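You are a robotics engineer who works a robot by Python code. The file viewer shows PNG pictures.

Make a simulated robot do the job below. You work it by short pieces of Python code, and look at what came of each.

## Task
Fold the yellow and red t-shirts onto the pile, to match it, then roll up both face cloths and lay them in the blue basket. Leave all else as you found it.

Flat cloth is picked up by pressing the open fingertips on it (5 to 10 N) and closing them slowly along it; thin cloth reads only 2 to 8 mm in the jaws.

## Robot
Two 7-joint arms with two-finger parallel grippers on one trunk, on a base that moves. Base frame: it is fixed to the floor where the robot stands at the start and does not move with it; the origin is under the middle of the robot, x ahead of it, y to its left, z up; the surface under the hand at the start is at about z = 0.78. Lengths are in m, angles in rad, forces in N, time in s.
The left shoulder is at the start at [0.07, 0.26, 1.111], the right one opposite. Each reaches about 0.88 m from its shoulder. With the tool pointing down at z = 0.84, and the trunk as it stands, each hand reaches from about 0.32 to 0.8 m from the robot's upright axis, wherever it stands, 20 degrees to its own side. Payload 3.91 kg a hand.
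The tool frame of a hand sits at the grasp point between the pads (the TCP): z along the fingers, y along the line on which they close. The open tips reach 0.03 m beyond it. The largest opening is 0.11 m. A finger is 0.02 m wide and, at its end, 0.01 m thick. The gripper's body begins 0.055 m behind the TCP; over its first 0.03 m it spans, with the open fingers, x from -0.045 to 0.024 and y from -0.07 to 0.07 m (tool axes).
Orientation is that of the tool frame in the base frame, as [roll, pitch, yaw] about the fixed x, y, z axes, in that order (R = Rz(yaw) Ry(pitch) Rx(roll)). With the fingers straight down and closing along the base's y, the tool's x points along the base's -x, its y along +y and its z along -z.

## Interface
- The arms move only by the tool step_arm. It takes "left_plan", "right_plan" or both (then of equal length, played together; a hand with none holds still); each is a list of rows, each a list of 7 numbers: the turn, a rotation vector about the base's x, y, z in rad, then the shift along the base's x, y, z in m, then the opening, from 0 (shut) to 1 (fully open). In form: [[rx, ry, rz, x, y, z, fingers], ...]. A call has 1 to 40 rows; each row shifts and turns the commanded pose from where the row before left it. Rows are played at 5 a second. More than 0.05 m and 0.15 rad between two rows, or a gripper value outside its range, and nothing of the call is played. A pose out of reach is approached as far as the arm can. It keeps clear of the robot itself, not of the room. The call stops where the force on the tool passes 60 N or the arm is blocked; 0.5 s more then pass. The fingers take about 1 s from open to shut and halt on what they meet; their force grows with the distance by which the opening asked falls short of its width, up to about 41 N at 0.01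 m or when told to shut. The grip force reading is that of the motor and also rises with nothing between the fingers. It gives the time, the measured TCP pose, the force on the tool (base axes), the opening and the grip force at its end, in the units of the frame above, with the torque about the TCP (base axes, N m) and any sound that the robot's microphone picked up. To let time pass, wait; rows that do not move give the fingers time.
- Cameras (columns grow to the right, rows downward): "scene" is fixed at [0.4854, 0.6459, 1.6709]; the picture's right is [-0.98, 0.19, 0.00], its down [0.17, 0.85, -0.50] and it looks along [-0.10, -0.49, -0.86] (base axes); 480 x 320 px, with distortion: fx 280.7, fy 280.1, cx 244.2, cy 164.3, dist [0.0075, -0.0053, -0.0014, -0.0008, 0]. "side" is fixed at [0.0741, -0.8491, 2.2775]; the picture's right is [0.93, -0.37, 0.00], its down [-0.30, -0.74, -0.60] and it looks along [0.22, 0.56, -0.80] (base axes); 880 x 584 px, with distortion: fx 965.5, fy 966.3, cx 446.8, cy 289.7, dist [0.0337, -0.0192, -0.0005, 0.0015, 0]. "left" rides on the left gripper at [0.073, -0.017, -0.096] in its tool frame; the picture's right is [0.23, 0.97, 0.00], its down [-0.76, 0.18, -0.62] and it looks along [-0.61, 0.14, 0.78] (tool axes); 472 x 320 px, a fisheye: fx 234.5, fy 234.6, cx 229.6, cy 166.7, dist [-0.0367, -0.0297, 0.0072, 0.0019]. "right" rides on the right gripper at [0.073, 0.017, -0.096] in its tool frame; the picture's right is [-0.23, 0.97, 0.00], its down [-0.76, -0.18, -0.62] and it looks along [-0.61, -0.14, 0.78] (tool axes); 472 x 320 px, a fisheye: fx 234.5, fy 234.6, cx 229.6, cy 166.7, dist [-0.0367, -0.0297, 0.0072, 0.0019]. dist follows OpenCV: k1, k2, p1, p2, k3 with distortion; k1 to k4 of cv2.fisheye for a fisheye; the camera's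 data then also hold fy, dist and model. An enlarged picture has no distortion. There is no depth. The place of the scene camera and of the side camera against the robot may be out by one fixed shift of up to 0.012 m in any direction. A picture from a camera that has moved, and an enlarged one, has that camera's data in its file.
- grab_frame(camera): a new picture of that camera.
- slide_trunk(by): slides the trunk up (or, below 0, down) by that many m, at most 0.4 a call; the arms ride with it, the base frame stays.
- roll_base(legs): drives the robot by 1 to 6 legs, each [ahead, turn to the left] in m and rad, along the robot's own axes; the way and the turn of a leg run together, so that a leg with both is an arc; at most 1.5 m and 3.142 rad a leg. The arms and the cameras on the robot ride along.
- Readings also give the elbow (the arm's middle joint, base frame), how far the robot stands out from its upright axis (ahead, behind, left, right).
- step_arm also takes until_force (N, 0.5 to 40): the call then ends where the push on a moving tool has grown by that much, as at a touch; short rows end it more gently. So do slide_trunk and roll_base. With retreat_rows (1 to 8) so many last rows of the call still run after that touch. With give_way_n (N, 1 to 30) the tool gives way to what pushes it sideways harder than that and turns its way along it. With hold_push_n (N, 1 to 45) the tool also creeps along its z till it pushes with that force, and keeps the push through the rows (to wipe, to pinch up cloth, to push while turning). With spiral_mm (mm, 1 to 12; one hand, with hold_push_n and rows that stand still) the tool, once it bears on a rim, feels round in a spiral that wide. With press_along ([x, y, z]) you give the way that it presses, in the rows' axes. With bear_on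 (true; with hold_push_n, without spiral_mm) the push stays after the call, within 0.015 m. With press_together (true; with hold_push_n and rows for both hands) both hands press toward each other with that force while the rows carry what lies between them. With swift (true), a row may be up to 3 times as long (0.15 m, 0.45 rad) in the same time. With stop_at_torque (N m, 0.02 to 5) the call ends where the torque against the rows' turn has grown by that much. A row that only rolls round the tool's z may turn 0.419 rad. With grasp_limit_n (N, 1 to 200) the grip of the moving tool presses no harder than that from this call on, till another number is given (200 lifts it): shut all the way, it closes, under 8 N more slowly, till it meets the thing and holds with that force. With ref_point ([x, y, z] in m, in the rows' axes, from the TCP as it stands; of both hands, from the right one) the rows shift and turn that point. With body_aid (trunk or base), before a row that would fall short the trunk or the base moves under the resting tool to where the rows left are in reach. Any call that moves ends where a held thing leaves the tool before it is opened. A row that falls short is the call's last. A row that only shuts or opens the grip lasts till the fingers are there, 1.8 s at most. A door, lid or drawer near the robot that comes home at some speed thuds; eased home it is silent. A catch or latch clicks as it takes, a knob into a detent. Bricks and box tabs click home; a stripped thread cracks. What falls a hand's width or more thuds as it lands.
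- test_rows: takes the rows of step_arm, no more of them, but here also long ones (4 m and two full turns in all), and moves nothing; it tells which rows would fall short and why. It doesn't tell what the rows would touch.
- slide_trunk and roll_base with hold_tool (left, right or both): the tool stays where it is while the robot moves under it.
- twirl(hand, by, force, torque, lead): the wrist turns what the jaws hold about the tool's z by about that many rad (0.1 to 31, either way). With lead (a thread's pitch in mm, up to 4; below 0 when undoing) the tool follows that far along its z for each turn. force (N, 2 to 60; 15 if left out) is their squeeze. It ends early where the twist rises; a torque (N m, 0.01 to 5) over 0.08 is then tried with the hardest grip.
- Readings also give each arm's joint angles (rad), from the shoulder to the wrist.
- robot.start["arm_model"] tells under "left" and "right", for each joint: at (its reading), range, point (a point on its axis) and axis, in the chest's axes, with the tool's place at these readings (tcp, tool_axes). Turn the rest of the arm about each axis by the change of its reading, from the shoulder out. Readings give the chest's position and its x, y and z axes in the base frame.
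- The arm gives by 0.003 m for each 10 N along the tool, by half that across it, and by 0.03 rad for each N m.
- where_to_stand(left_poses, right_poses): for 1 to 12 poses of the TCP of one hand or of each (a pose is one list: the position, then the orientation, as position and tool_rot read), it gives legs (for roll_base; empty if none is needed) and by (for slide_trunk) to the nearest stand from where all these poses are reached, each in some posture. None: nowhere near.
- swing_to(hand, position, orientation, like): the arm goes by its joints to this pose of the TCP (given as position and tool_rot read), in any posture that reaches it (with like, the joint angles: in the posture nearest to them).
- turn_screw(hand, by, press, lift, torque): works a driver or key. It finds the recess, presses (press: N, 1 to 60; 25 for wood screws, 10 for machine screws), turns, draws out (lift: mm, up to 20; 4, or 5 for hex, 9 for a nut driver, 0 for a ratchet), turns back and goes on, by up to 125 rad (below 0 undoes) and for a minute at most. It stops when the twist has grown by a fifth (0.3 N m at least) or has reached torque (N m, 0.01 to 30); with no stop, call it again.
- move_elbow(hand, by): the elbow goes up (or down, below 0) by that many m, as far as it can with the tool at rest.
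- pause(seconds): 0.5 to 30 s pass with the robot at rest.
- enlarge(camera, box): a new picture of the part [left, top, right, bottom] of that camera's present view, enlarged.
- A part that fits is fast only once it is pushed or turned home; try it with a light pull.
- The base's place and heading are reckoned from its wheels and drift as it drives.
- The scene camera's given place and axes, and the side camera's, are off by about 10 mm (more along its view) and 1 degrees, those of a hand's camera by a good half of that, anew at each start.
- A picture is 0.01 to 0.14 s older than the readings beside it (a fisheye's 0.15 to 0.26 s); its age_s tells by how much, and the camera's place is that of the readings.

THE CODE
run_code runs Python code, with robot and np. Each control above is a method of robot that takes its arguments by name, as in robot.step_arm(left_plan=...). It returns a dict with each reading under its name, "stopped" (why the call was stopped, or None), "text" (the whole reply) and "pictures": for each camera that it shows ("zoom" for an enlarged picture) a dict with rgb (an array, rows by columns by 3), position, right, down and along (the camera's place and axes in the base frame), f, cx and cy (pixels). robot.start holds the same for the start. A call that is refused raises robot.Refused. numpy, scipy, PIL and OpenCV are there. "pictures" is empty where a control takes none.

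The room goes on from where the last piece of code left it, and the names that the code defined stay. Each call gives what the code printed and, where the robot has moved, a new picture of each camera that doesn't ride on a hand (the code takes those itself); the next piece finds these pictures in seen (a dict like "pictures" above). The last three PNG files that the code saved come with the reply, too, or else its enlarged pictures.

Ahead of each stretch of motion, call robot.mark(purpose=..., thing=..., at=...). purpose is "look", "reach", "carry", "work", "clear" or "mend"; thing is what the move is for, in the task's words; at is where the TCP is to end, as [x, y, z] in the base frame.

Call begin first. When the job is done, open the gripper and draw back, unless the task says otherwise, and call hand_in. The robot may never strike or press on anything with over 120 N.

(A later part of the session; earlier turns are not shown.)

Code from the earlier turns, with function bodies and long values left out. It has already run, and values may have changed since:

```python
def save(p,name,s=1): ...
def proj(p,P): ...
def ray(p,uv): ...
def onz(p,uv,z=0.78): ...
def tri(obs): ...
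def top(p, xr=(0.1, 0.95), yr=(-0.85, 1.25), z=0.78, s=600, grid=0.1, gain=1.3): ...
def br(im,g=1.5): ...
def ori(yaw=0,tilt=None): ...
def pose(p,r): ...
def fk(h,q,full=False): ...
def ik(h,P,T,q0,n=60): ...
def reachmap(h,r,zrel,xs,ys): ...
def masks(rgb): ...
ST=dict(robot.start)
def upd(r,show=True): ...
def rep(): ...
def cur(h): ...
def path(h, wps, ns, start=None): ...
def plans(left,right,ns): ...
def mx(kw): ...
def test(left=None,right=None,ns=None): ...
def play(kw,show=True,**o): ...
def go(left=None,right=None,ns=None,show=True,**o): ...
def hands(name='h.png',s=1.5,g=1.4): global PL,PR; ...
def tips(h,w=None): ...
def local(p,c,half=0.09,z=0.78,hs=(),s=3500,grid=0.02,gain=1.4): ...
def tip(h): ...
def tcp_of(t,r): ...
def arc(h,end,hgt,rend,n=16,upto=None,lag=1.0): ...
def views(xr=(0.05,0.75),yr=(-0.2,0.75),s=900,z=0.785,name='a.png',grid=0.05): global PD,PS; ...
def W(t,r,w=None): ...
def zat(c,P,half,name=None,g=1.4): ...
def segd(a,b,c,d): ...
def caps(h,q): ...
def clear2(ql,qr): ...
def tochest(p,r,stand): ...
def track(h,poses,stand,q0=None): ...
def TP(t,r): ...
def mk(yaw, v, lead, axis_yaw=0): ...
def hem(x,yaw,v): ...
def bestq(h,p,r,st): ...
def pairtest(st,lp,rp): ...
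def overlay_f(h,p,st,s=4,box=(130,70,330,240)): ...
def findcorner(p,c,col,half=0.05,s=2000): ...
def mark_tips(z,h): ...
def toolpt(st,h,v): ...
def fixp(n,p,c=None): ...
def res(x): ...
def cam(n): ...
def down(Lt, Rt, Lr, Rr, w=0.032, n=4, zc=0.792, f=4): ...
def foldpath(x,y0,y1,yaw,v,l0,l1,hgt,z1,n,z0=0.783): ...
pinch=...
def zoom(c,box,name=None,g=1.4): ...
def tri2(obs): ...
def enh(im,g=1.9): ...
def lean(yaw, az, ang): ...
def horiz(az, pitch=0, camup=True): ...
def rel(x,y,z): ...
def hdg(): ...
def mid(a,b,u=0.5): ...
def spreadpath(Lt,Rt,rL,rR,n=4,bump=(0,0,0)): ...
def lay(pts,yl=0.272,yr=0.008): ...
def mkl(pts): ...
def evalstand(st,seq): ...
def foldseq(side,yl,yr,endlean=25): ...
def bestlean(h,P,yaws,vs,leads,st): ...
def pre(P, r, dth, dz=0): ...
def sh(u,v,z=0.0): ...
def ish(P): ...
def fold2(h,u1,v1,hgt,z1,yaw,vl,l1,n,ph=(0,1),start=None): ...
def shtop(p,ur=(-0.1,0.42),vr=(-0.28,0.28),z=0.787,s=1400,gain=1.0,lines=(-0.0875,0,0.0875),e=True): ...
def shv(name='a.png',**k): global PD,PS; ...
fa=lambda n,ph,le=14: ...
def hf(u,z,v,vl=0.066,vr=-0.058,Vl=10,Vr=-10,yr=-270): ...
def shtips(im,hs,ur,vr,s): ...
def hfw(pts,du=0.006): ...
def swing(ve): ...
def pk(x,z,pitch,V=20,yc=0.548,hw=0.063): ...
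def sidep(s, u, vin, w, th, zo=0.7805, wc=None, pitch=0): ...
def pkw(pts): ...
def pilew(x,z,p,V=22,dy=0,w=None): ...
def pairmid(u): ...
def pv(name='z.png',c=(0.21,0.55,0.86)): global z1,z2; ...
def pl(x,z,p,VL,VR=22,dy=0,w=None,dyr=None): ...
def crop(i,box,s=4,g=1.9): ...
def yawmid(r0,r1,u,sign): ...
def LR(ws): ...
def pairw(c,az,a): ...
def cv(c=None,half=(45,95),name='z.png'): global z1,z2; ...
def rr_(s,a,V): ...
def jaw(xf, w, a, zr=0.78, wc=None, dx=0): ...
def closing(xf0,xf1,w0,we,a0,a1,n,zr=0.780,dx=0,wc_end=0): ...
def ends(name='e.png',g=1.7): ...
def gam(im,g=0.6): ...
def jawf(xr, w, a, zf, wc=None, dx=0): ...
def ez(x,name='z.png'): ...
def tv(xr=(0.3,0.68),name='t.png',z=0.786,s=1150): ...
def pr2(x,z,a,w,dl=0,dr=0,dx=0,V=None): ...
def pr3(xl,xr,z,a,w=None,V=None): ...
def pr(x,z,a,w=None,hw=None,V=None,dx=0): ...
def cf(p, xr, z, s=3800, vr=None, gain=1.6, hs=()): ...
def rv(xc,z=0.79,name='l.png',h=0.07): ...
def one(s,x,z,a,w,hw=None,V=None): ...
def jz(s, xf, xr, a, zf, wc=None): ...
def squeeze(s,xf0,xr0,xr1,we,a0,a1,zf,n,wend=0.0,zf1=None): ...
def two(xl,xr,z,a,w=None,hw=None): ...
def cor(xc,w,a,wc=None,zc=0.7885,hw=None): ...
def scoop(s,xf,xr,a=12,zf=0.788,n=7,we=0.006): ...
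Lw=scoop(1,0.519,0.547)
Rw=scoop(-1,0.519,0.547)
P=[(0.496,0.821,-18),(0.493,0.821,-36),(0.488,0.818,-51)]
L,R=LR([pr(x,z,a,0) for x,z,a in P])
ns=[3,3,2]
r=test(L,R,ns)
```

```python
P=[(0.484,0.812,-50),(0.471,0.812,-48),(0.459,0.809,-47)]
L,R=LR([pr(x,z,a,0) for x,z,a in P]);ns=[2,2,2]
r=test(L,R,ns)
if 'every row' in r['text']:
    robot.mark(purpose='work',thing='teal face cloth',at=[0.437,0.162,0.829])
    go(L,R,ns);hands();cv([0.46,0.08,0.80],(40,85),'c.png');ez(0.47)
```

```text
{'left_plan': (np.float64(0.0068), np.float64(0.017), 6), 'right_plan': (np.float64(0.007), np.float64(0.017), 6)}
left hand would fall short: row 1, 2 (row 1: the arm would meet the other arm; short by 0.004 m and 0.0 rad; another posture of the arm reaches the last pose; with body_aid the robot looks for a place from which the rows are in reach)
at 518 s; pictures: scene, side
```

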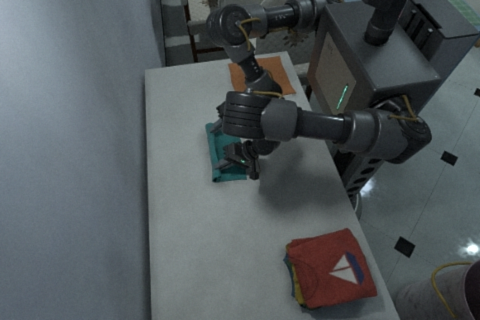

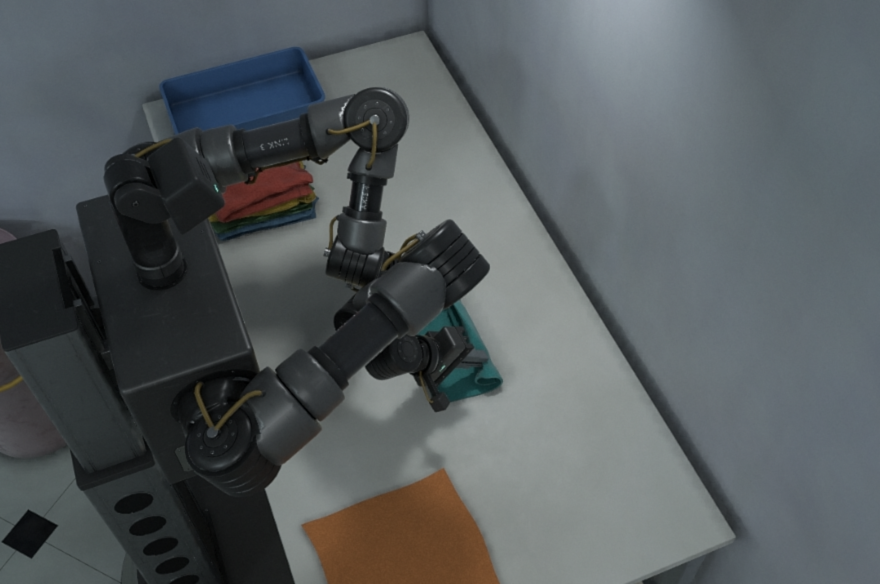

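```python
robot.mark(purpose='work',thing='teal face cloth',at=[0.437,0.162,0.829])
upd(robot.roll_base(legs=[[-0.055,0]],hold_tool='both'));print(ST['robot x, y, heading'])
L,R=LR([pr(x,z,a,0) for x,z,a in P]);ns=[2,2,2]
r=test(L,R,ns)
if 'every row' in r['text']:
    go(L,R,ns);hands();cv([0.46,0.08,0.80],(40,85),'c.png');ez(0.47)
```

```text
t 520.3 stopped None
  left [0.4649 0.163  0.8373] rv [ 35.3 -42.4 -86.2] F [-0.3, -1.0, 0.6] w 0.0043 gf 27.2 q [ 1.82  0.04 -2.29  2.06 -1.07 -0.92  1.95] el [0.352, 0.33, 1.194]
  right [ 0.4628 -0.0026  0.8368] rv [-36.5 -43.9  85.8] F [0.2, -0.1, -0.9] w 0.004 gf 40.7 q [ 1.86 -0.07 -2.38  2.07 -1.12 -0.92  2.17] el [0.356, -0.133, 1.204]
[-0.0843, 0.0666, 0.017]
{'left_plan': (np.float64(0.0069), np.float64(0.017), 6), 'right_plan': (np.float64(0.0073), np.float64(0.017), 6)}
every row is in reach
t 522.4 stopped None
  left [0.4374 0.1621 0.8298] rv [ 33.  -40.6 -86.5] F [0.1, 0.1, 1.0] w 0.0043 gf 27.6 q [ 1.78  0.04 -2.23  2.12 -1.21 -0.92  2.07] el [0.355, 0.328, 1.179]
  right [ 0.4369 -0.0024  0.83  ] rv [-33.  -40.7  86.6] F [0.3, -0.5, -1.0] w 0.004 gf 40.7 q [ 1.83 -0.04 -2.3   2.12 -1.2  -0.88  2.21] el [0.36, -0.142, 1.194]
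["left joints allow a turn about the tool's z of: [5.061, -0.873]", "right joints allow a turn about the tool's z of: [0.873, -5.236]"]
at 522 s; pictures: scene, side, h.png, c.png, z.png
```

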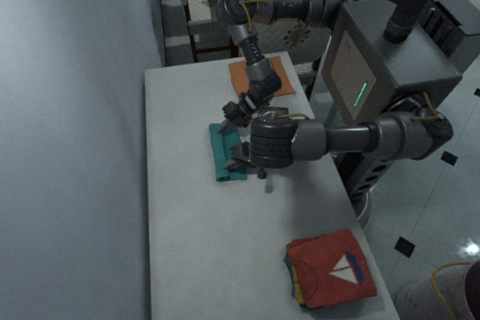

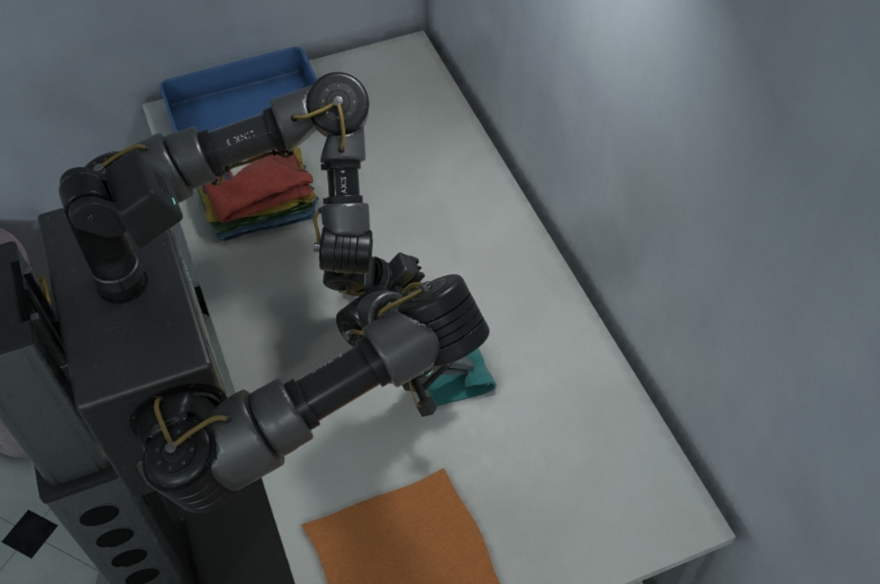

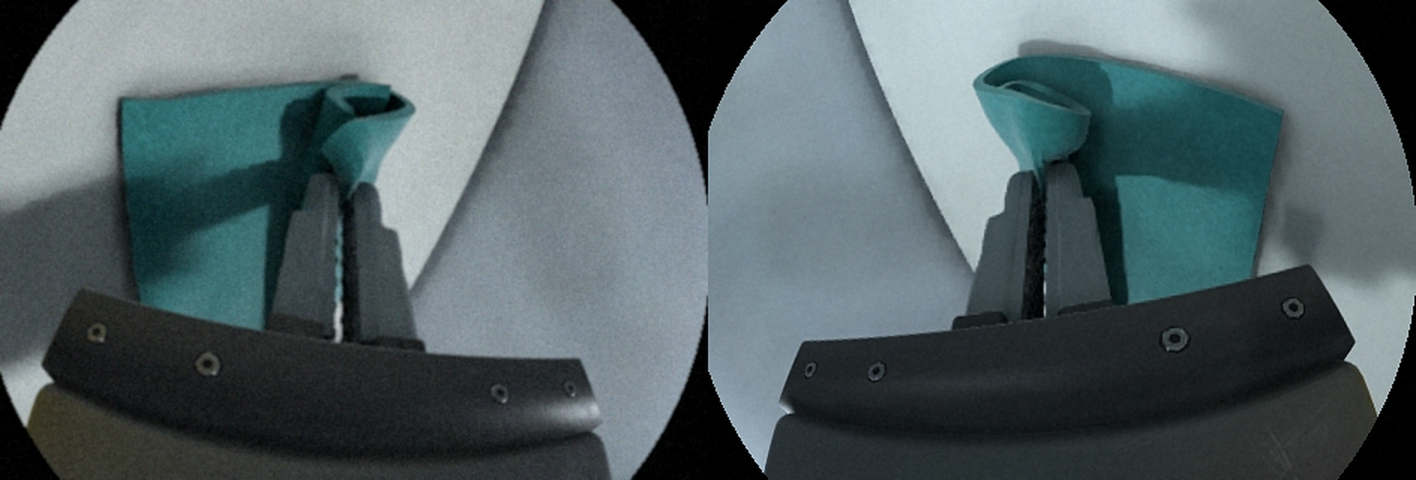

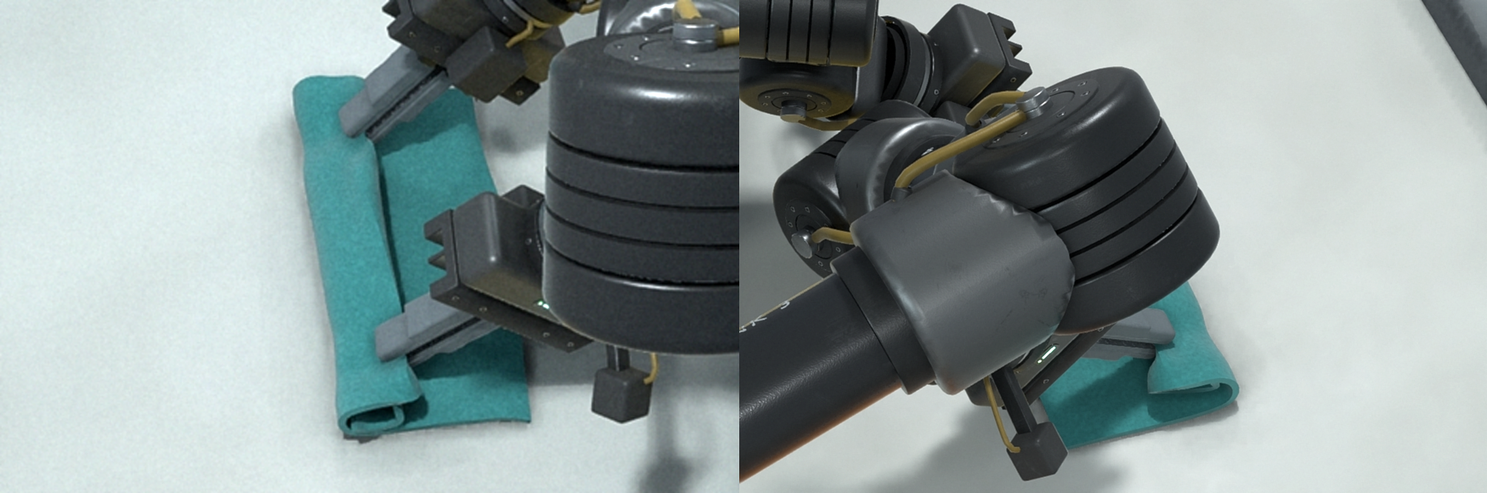

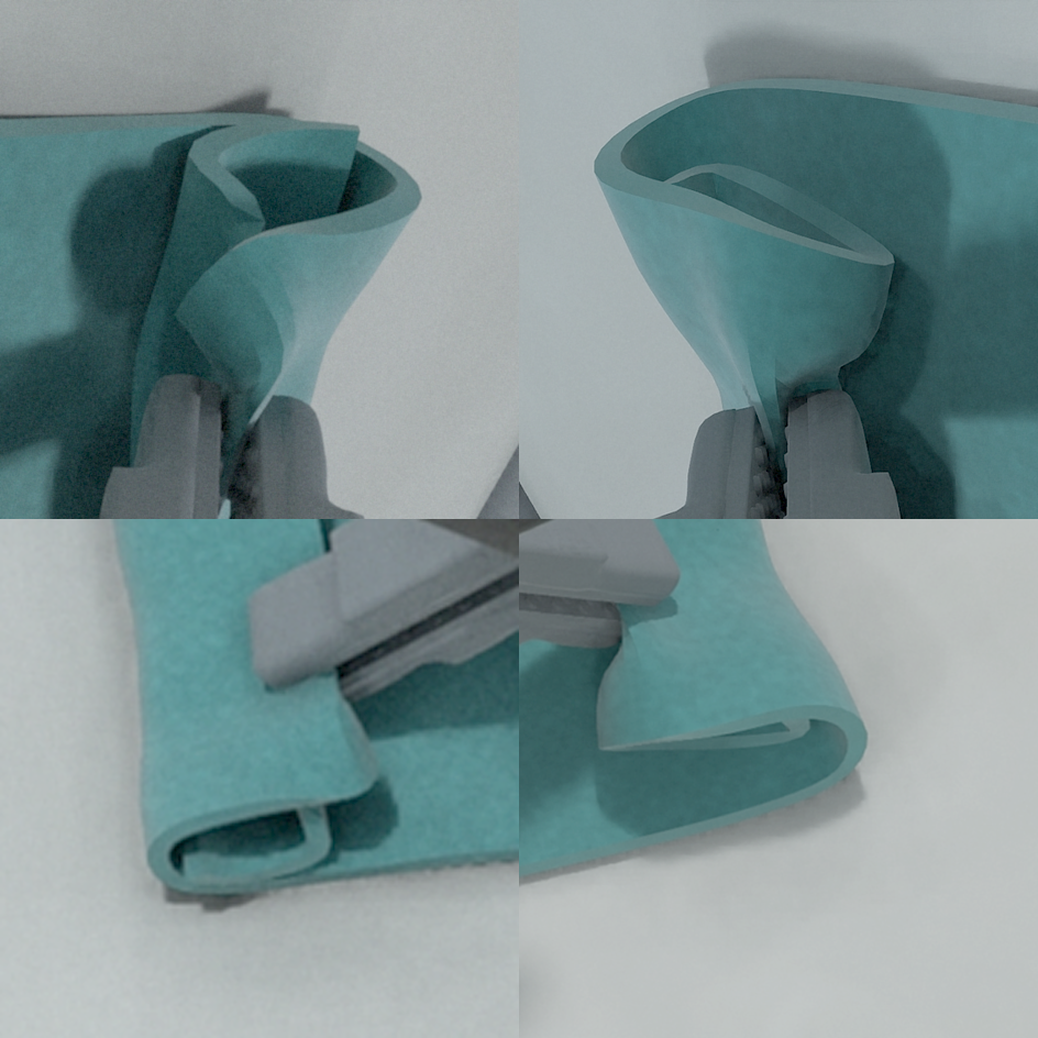

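```python
P=[(0.4545,0.802,-50,0),(0.4595,0.8085,-50,0.02),(0.445,0.8095,-48,0.02),(0.442,0.825,-38,0.024),(0.462,0.836,-12,0.028),(0.484,0.828,8,0.03)]
L,R=LR([pr(x,z,a,w,hw=0.0805) for x,z,a,w in P]);ns=[2,3,1,2,4,3]
r=test(L,R,ns)
if 'every row' in r['text']:
    robot.mark(purpose='work',thing='teal face cloth',at=[0.488,0.16,0.858])
    go(L,R,ns);hands();rv(0.45,0.795,h=0.075);ez(0.47)
```

```text
{'left_plan': (np.float64(0.0139), np.float64(0.117), 15), 'right_plan': (np.float64(0.0139), np.float64(0.117), 15)}
every row is in reach
t 525.9 stopped None
  left [0.4875 0.1605 0.8573] rv [ -6.    6.4 -89.9] F [-0.5, 0.9, 0.1] w 0.0302 gf 0.1 q [ 1.83  0.02 -2.14  1.25 -1.16  0.55  1.21] el [0.351, 0.318, 1.2]
  right [ 4.880e-01 -4.000e-04  8.572e-01] rv [ 6.1  6.5 89.9] F [0.5, -0.4, -0.5] w 0.0302 gf 0.1 q [ 1.84  0.02 -2.17  1.28 -1.12  0.56  1.28] el [0.359, -0.165, 1.205]
["left joints allow a turn about the tool's z of: [4.538, -1.92]", "right joints allow a turn about the tool's z of: [1.745, -4.538]"]
at 526 s; pictures: scene, side, h.png, l.png, z.png
```

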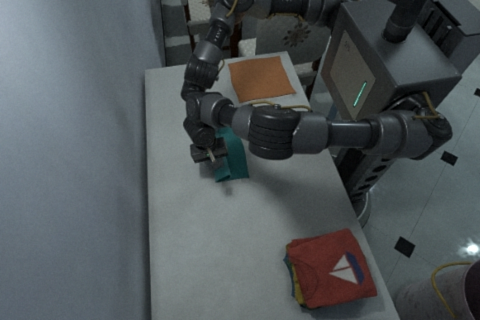

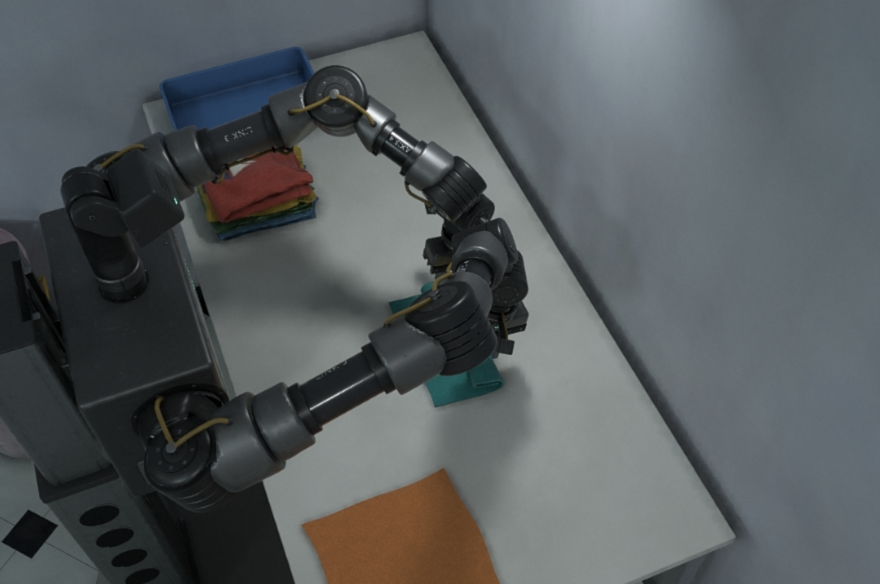

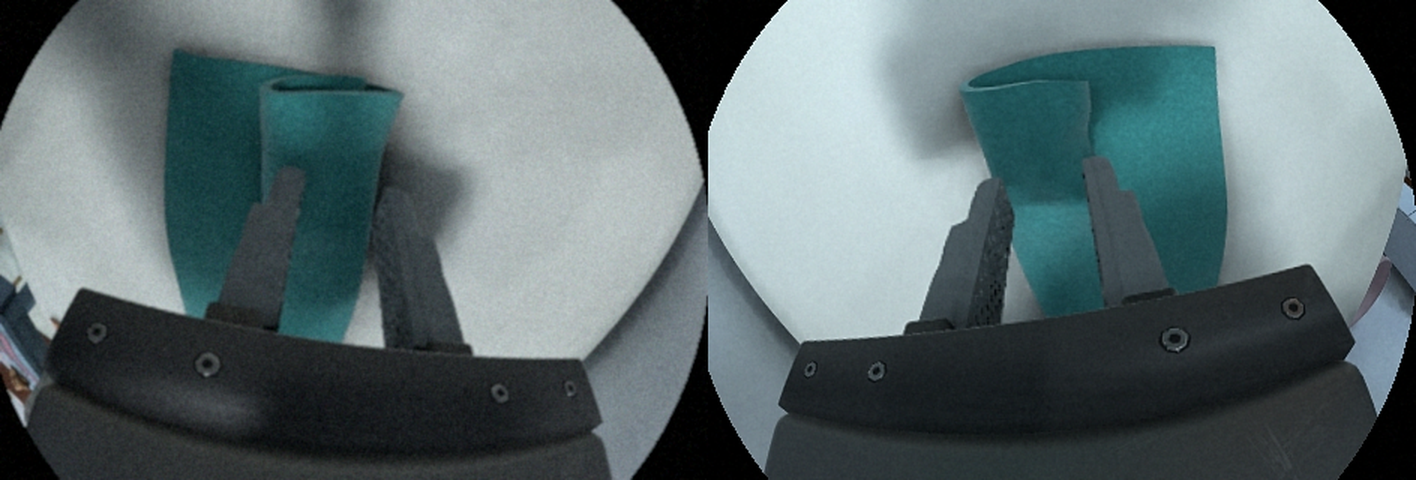

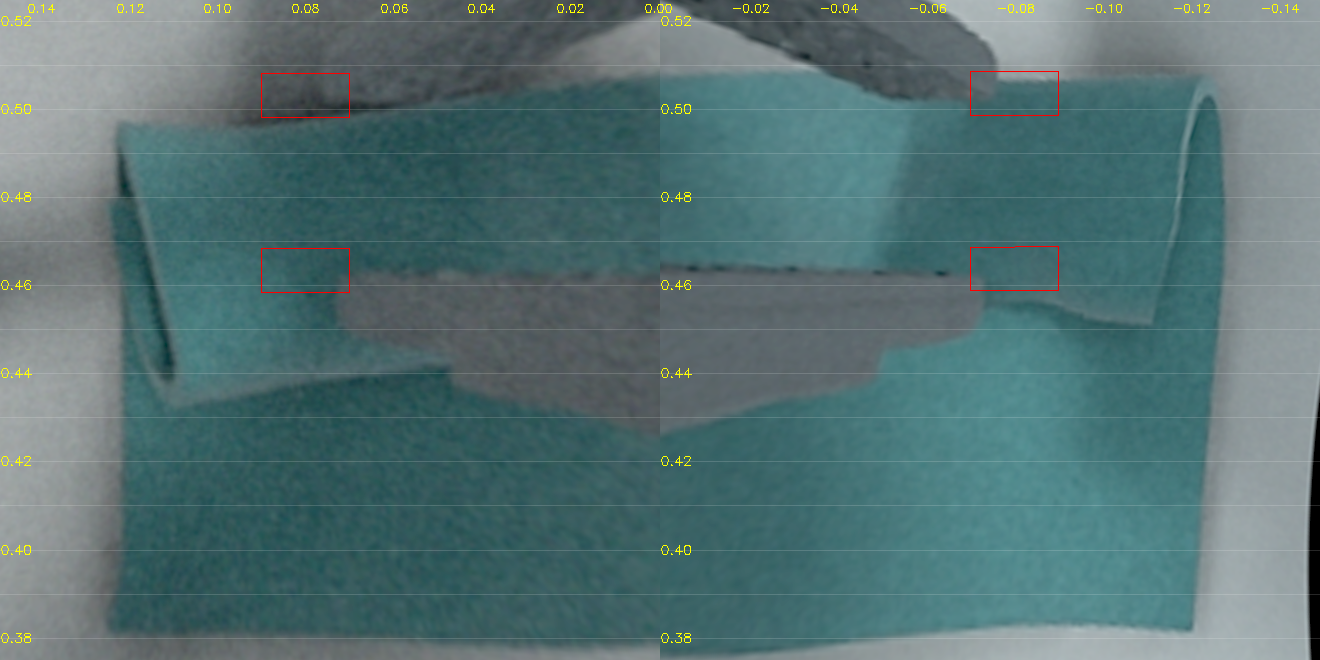

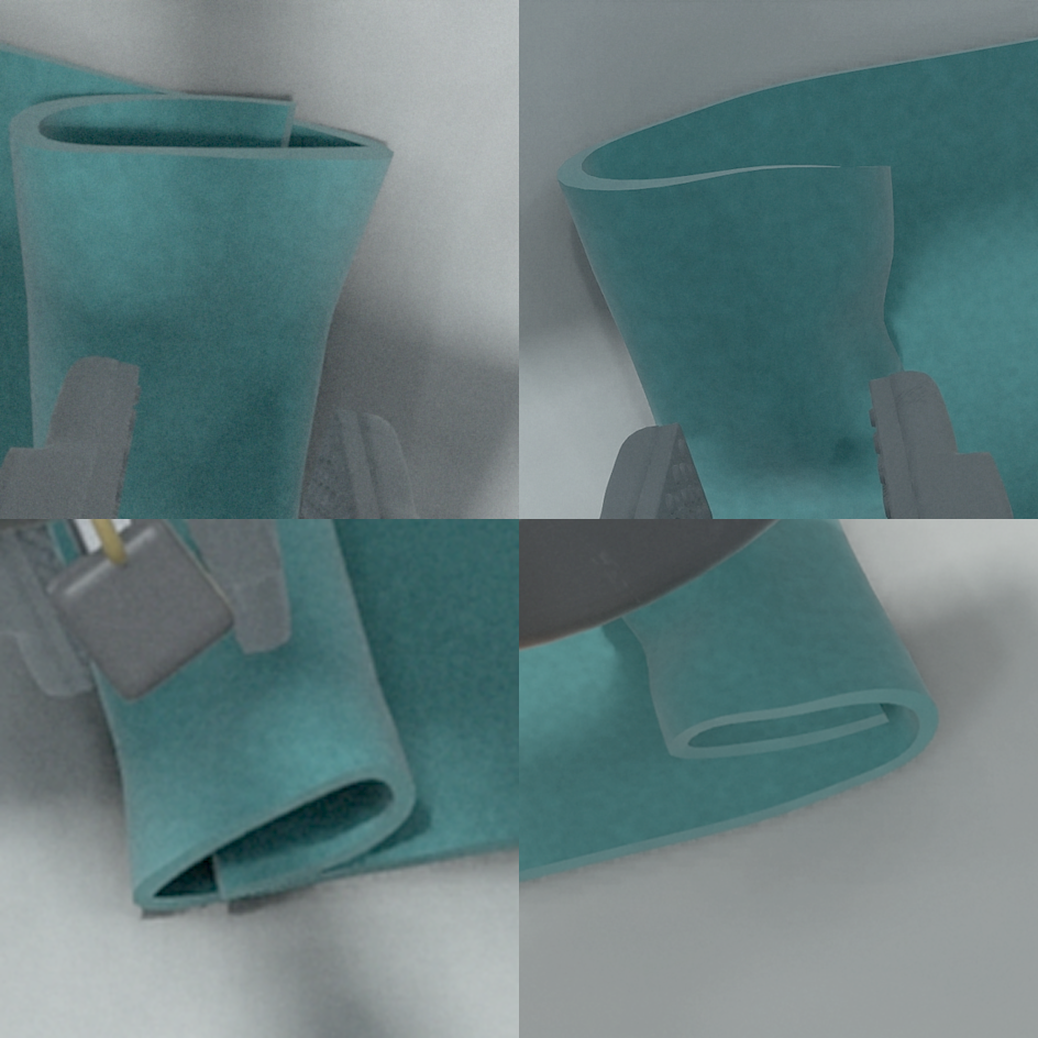

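```python
AZ,X0,YC,HW=0,0.416,0.081,0.08
L,R=LR([pr(0.435,0.826,2,0.04),pr(0.406,0.806,0,0.04),pr(0.406,0.7905,0,0.04),pr(0.416,0.7895,0,0.04)]);ns=[3,2,2,1]
r=test(L,R,ns)
if 'every row' in r['text']:
    robot.mark(purpose='mend',thing='teal face cloth',at=[0.416,0.161,0.814])
    go(L,R,ns,show=False)
    L,R=LR([pr(0.416,0.778,0,0.04)]);go(L,R,[3],until_force=4)
    hands();rv(0.43,0.785)
```

```text
{'left_plan': (np.float64(0.0206), np.float64(0.034), 8), 'right_plan': (np.float64(0.0206), np.float64(0.035), 8)}
every row is in reach
t 529.4 stopped stopped in row 3 (left hand): the force on the tool changed by as much as was asked; the commanded pose now lies on the row's line, as far along as the tool got
  left [0.4161 0.1608 0.815 ] rv [  0.2   0.1 -90. ] F [0.3, 0.7, 2.0] w 0.0405 gf 0.1 q [ 1.78  0.14 -2.06  1.72 -1.09  0.14  1.54] el [0.353, 0.364, 1.183]
  right [0.4159 0.0009 0.8149] rv [-0.1 -0.3 89.9] F [0.6, -0.3, 1.4] w 0.0403 gf 0.1 q [ 1.8   0.13 -2.08  1.73 -1.06  0.14  1.61] el [0.363, -0.204, 1.189]
STOP: stopped in row 3 (left hand): the force on the tool changed by as much as was asked; the commanded pose now lies on the row's line, as far along as the tool got
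["left joints allow a turn about the tool's z of: [4.712, -1.571]", "right joints allow a turn about the tool's z of: [1.396, -4.712]", "stopped in row 3 (left hand): the force on the tool changed by as much as was asked; the commanded pose now lies on the row's line, as far along as the tool got"]
at 529 s; pictures: scene, side, h.png, l.png
```

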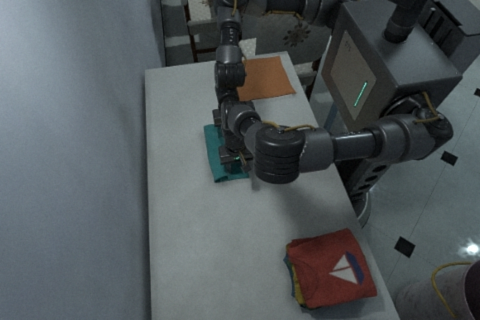

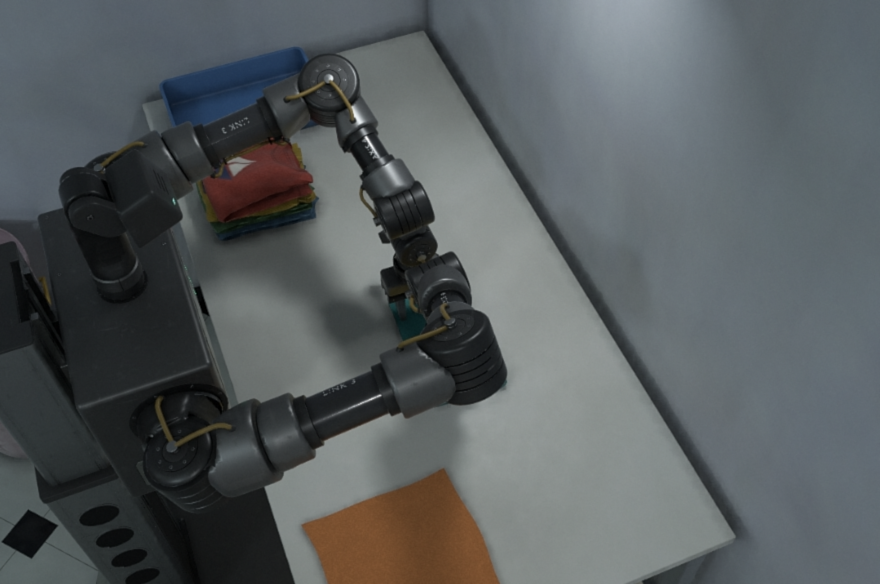

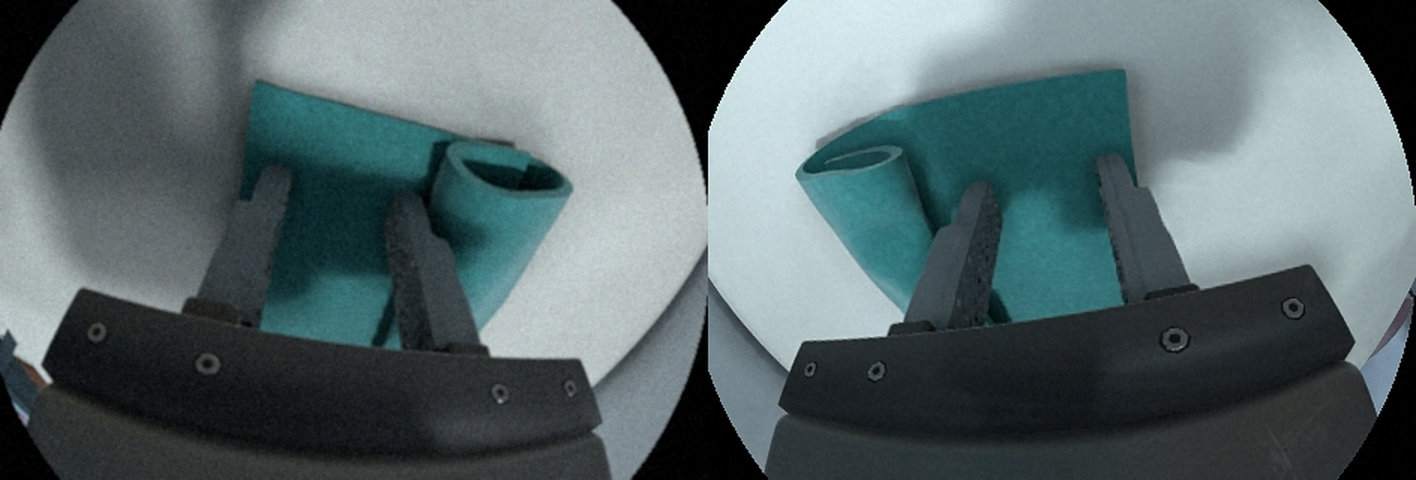

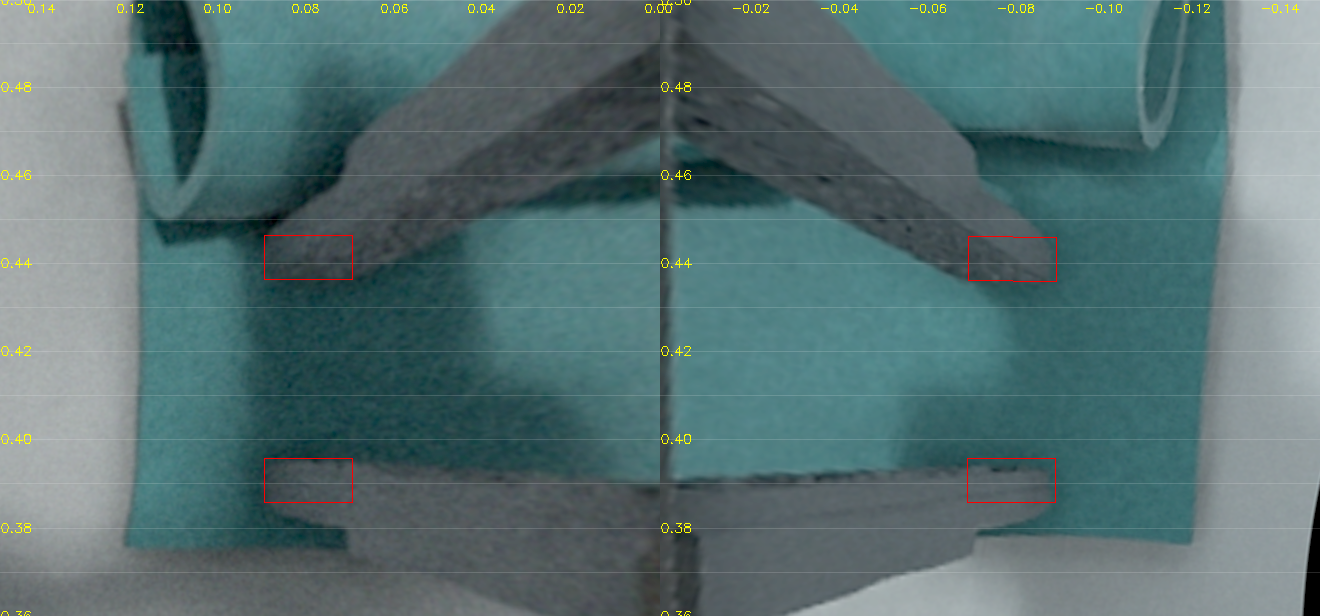

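```python
robot.mark(purpose='mend',thing='teal face cloth',at=[0.275,0.16,1.075])
L,R=LR([pr(0.414,0.789,0,0.04),pr(0.4105,0.788,0,0.04),pr(0.4105,0.7845,0,0.04)]);go(L,R,[1,1,1],show=False)
r=pinch({'left':None,'right':None},n=8,pre=2,post=2)
ws=[]
for x,z,a in[(0.4105,0.82,0),(0.41,0.90,0),(0.365,0.99,2),(0.315,1.04,6),(0.27,1.045,10)]:
    ws.append(pr(x,z,a,0,hw=0.0805))
L,R=LR(ws);ns=[2,3,4,3,3]
if min(ST['left_grip_width'],ST['right_grip_width'])>0.003:
    r=test(L,R,ns)
    if 'every row' in r['text']:
        go(L,R,ns);hands();cv([0.27,0.08,0.93],(60,130))
        a=zoom('left',[175,15,315,135]);b=zoom('right',[145,15,285,135])
        save(gam(np.hstack([a['rgb'],b['rgb']])),'z2.png',1.2)
```

```text
t 553.0 stopped None
  left [0.4099 0.1605 0.8144] rv [  0.1  -0.1 -90. ] F [0.2, 1.2, 6.9] w 0.004 gf 41.0 q [ 1.78  0.15 -2.05  1.74 -1.1   0.13  1.55] el [0.353, 0.366, 1.181]
  right [0.4101 0.0015 0.8138] rv [ 0.3  0.1 89.9] F [-1.0, -0.6, 7.0] w 0.0058 gf 6.9 q [ 1.79  0.13 -2.07  1.74 -1.07  0.14  1.61] el [0.364, -0.205, 1.186]
["left joints allow a turn about the tool's z of: [4.712, -1.571]", "right joints allow a turn about the tool's z of: [1.396, -4.712]"]
{'left_plan': (np.float64(0.0284), np.float64(0.023), 15), 'right_plan': (np.float64(0.0283), np.float64(0.023), 15)}
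every row is in reach
t 556.5 stopped None
  left [0.2763 0.1627 1.071 ] rv [ -8.3   7.6 -89.8] F [0.2, -0.7, 0.0] w 0.004 gf 41.2 q [ 2.27  0.28 -1.69  2.09 -1.21  0.79  1.89] el [0.265, 0.413, 1.356]
  right [2.7570e-01 3.0000e-04 1.0712e+00] rv [ 7.4  8.  89.6] F [0.6, 1.1, 0.4] w 0.0056 gf 6.3 q [ 2.3   0.25 -1.71  2.09 -1.16  0.79  1.96] el [0.273, -0.249, 1.365]
["left joints allow a turn about the tool's z of: [4.887, -1.047]", "right joints allow a turn about the tool's z of: [1.047, -5.061]"]
at 559 s; pictures: scene, side, h.png, z.png, z2.png
```

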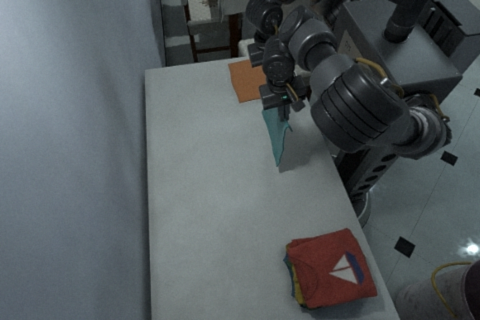

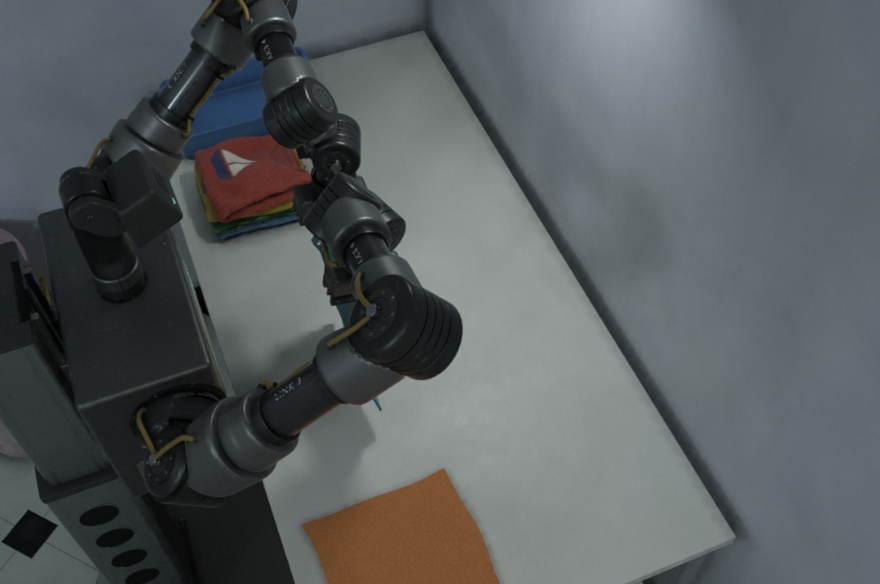

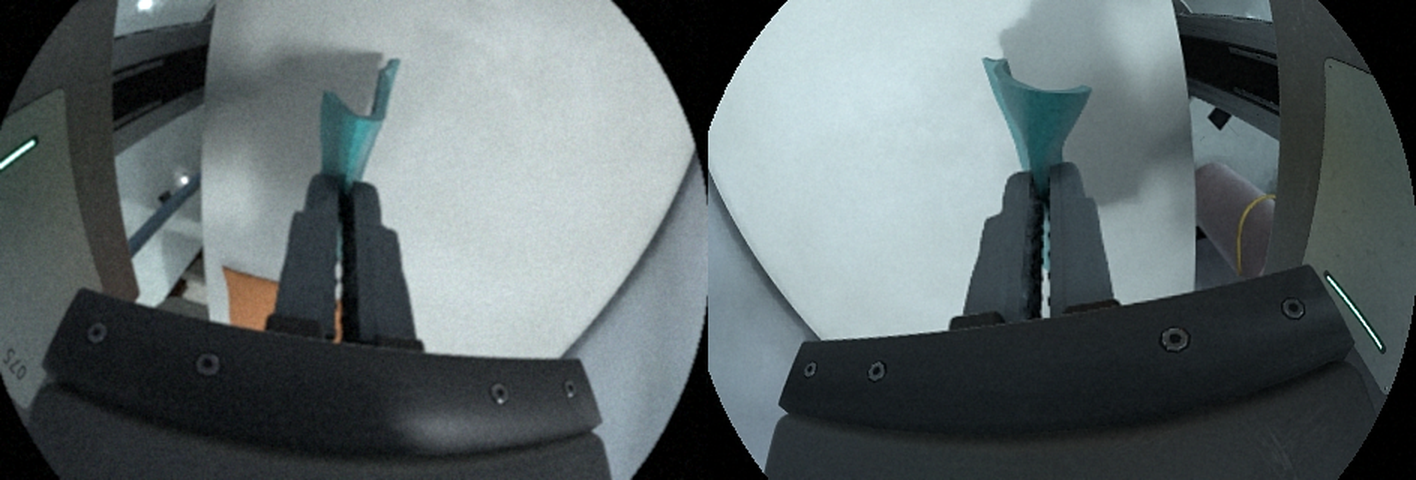

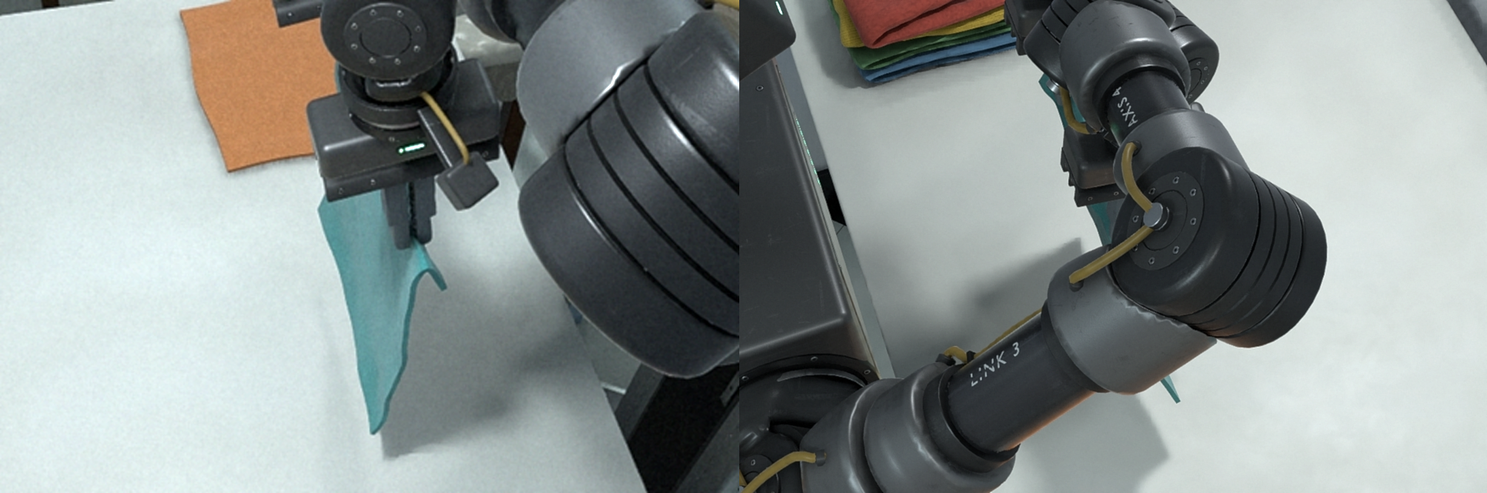

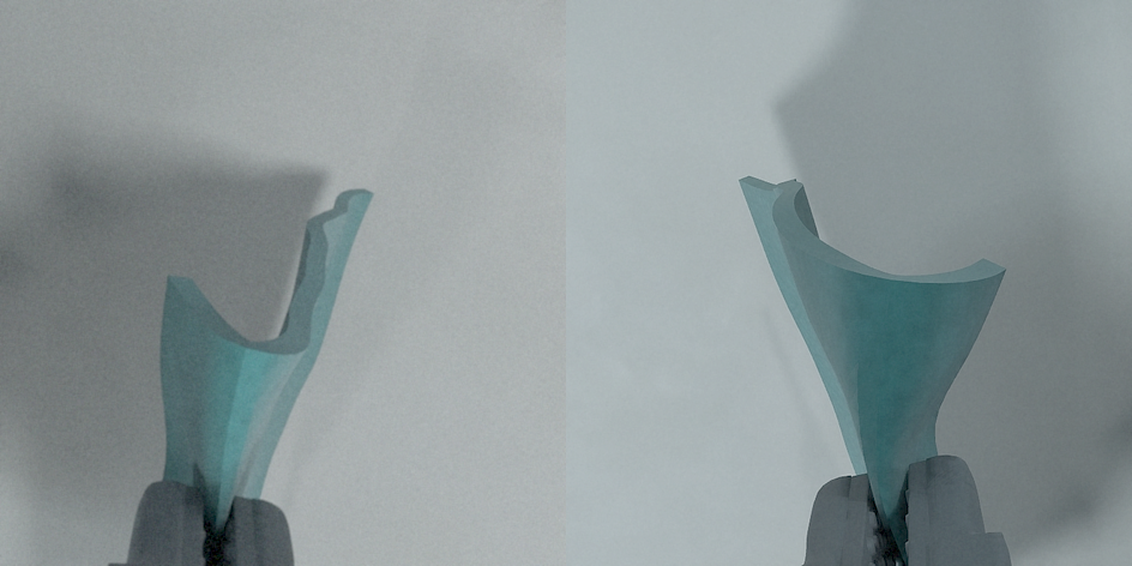

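```python
HW=0.0808
P=[(0.275,1.018,14),(0.32,0.976,14),(0.393,0.916,12),(0.46,0.865,6),(0.496,0.834,-10),(0.497,0.823,-30),(0.490,0.818,-51)]
L,R=LR([pr(x,z,a,0) for x,z,a in P]);ns=[2,3,4,4,3,3,3]
r=test(L,R,ns)
if 'every row' in r['text']:
    robot.mark(purpose='work',thing='teal face cloth',at=[0.467,0.163,0.837])
    go(L,R,ns);hands();cv([0.44,0.08,0.80],(40,85),'c.png');ez(0.48)
```

```text
{'left_plan': (np.float64(0.024), np.float64(0.123), 22), 'right_plan': (np.float64(0.024), np.float64(0.123), 22)}
every row is in reach
t 564.7 stopped None
  left [0.4659 0.1637 0.8363] rv [ 36.1 -43.5 -85.3] F [-0.2, 0.4, 0.1] w 0.0038 gf 41.0 q [ 1.79  0.06 -2.25  2.05 -1.13 -0.96  1.97] el [0.355, 0.336, 1.18]
  right [ 0.4668 -0.0022  0.8367] rv [-36.2 -43.7  85.8] F [0.2, -1.5, -1.1] w 0.0052 gf 4.7 q [ 1.78  0.03 -2.23  2.05 -1.22 -0.94  2.07] el [0.365, -0.169, 1.177]
["left joints allow a turn about the tool's z of: [5.061, -1.047]", "right joints allow a turn about the tool's z of: [1.047, -5.236]"]
at 565 s; pictures: scene, side, h.png, c.png, z.png
```

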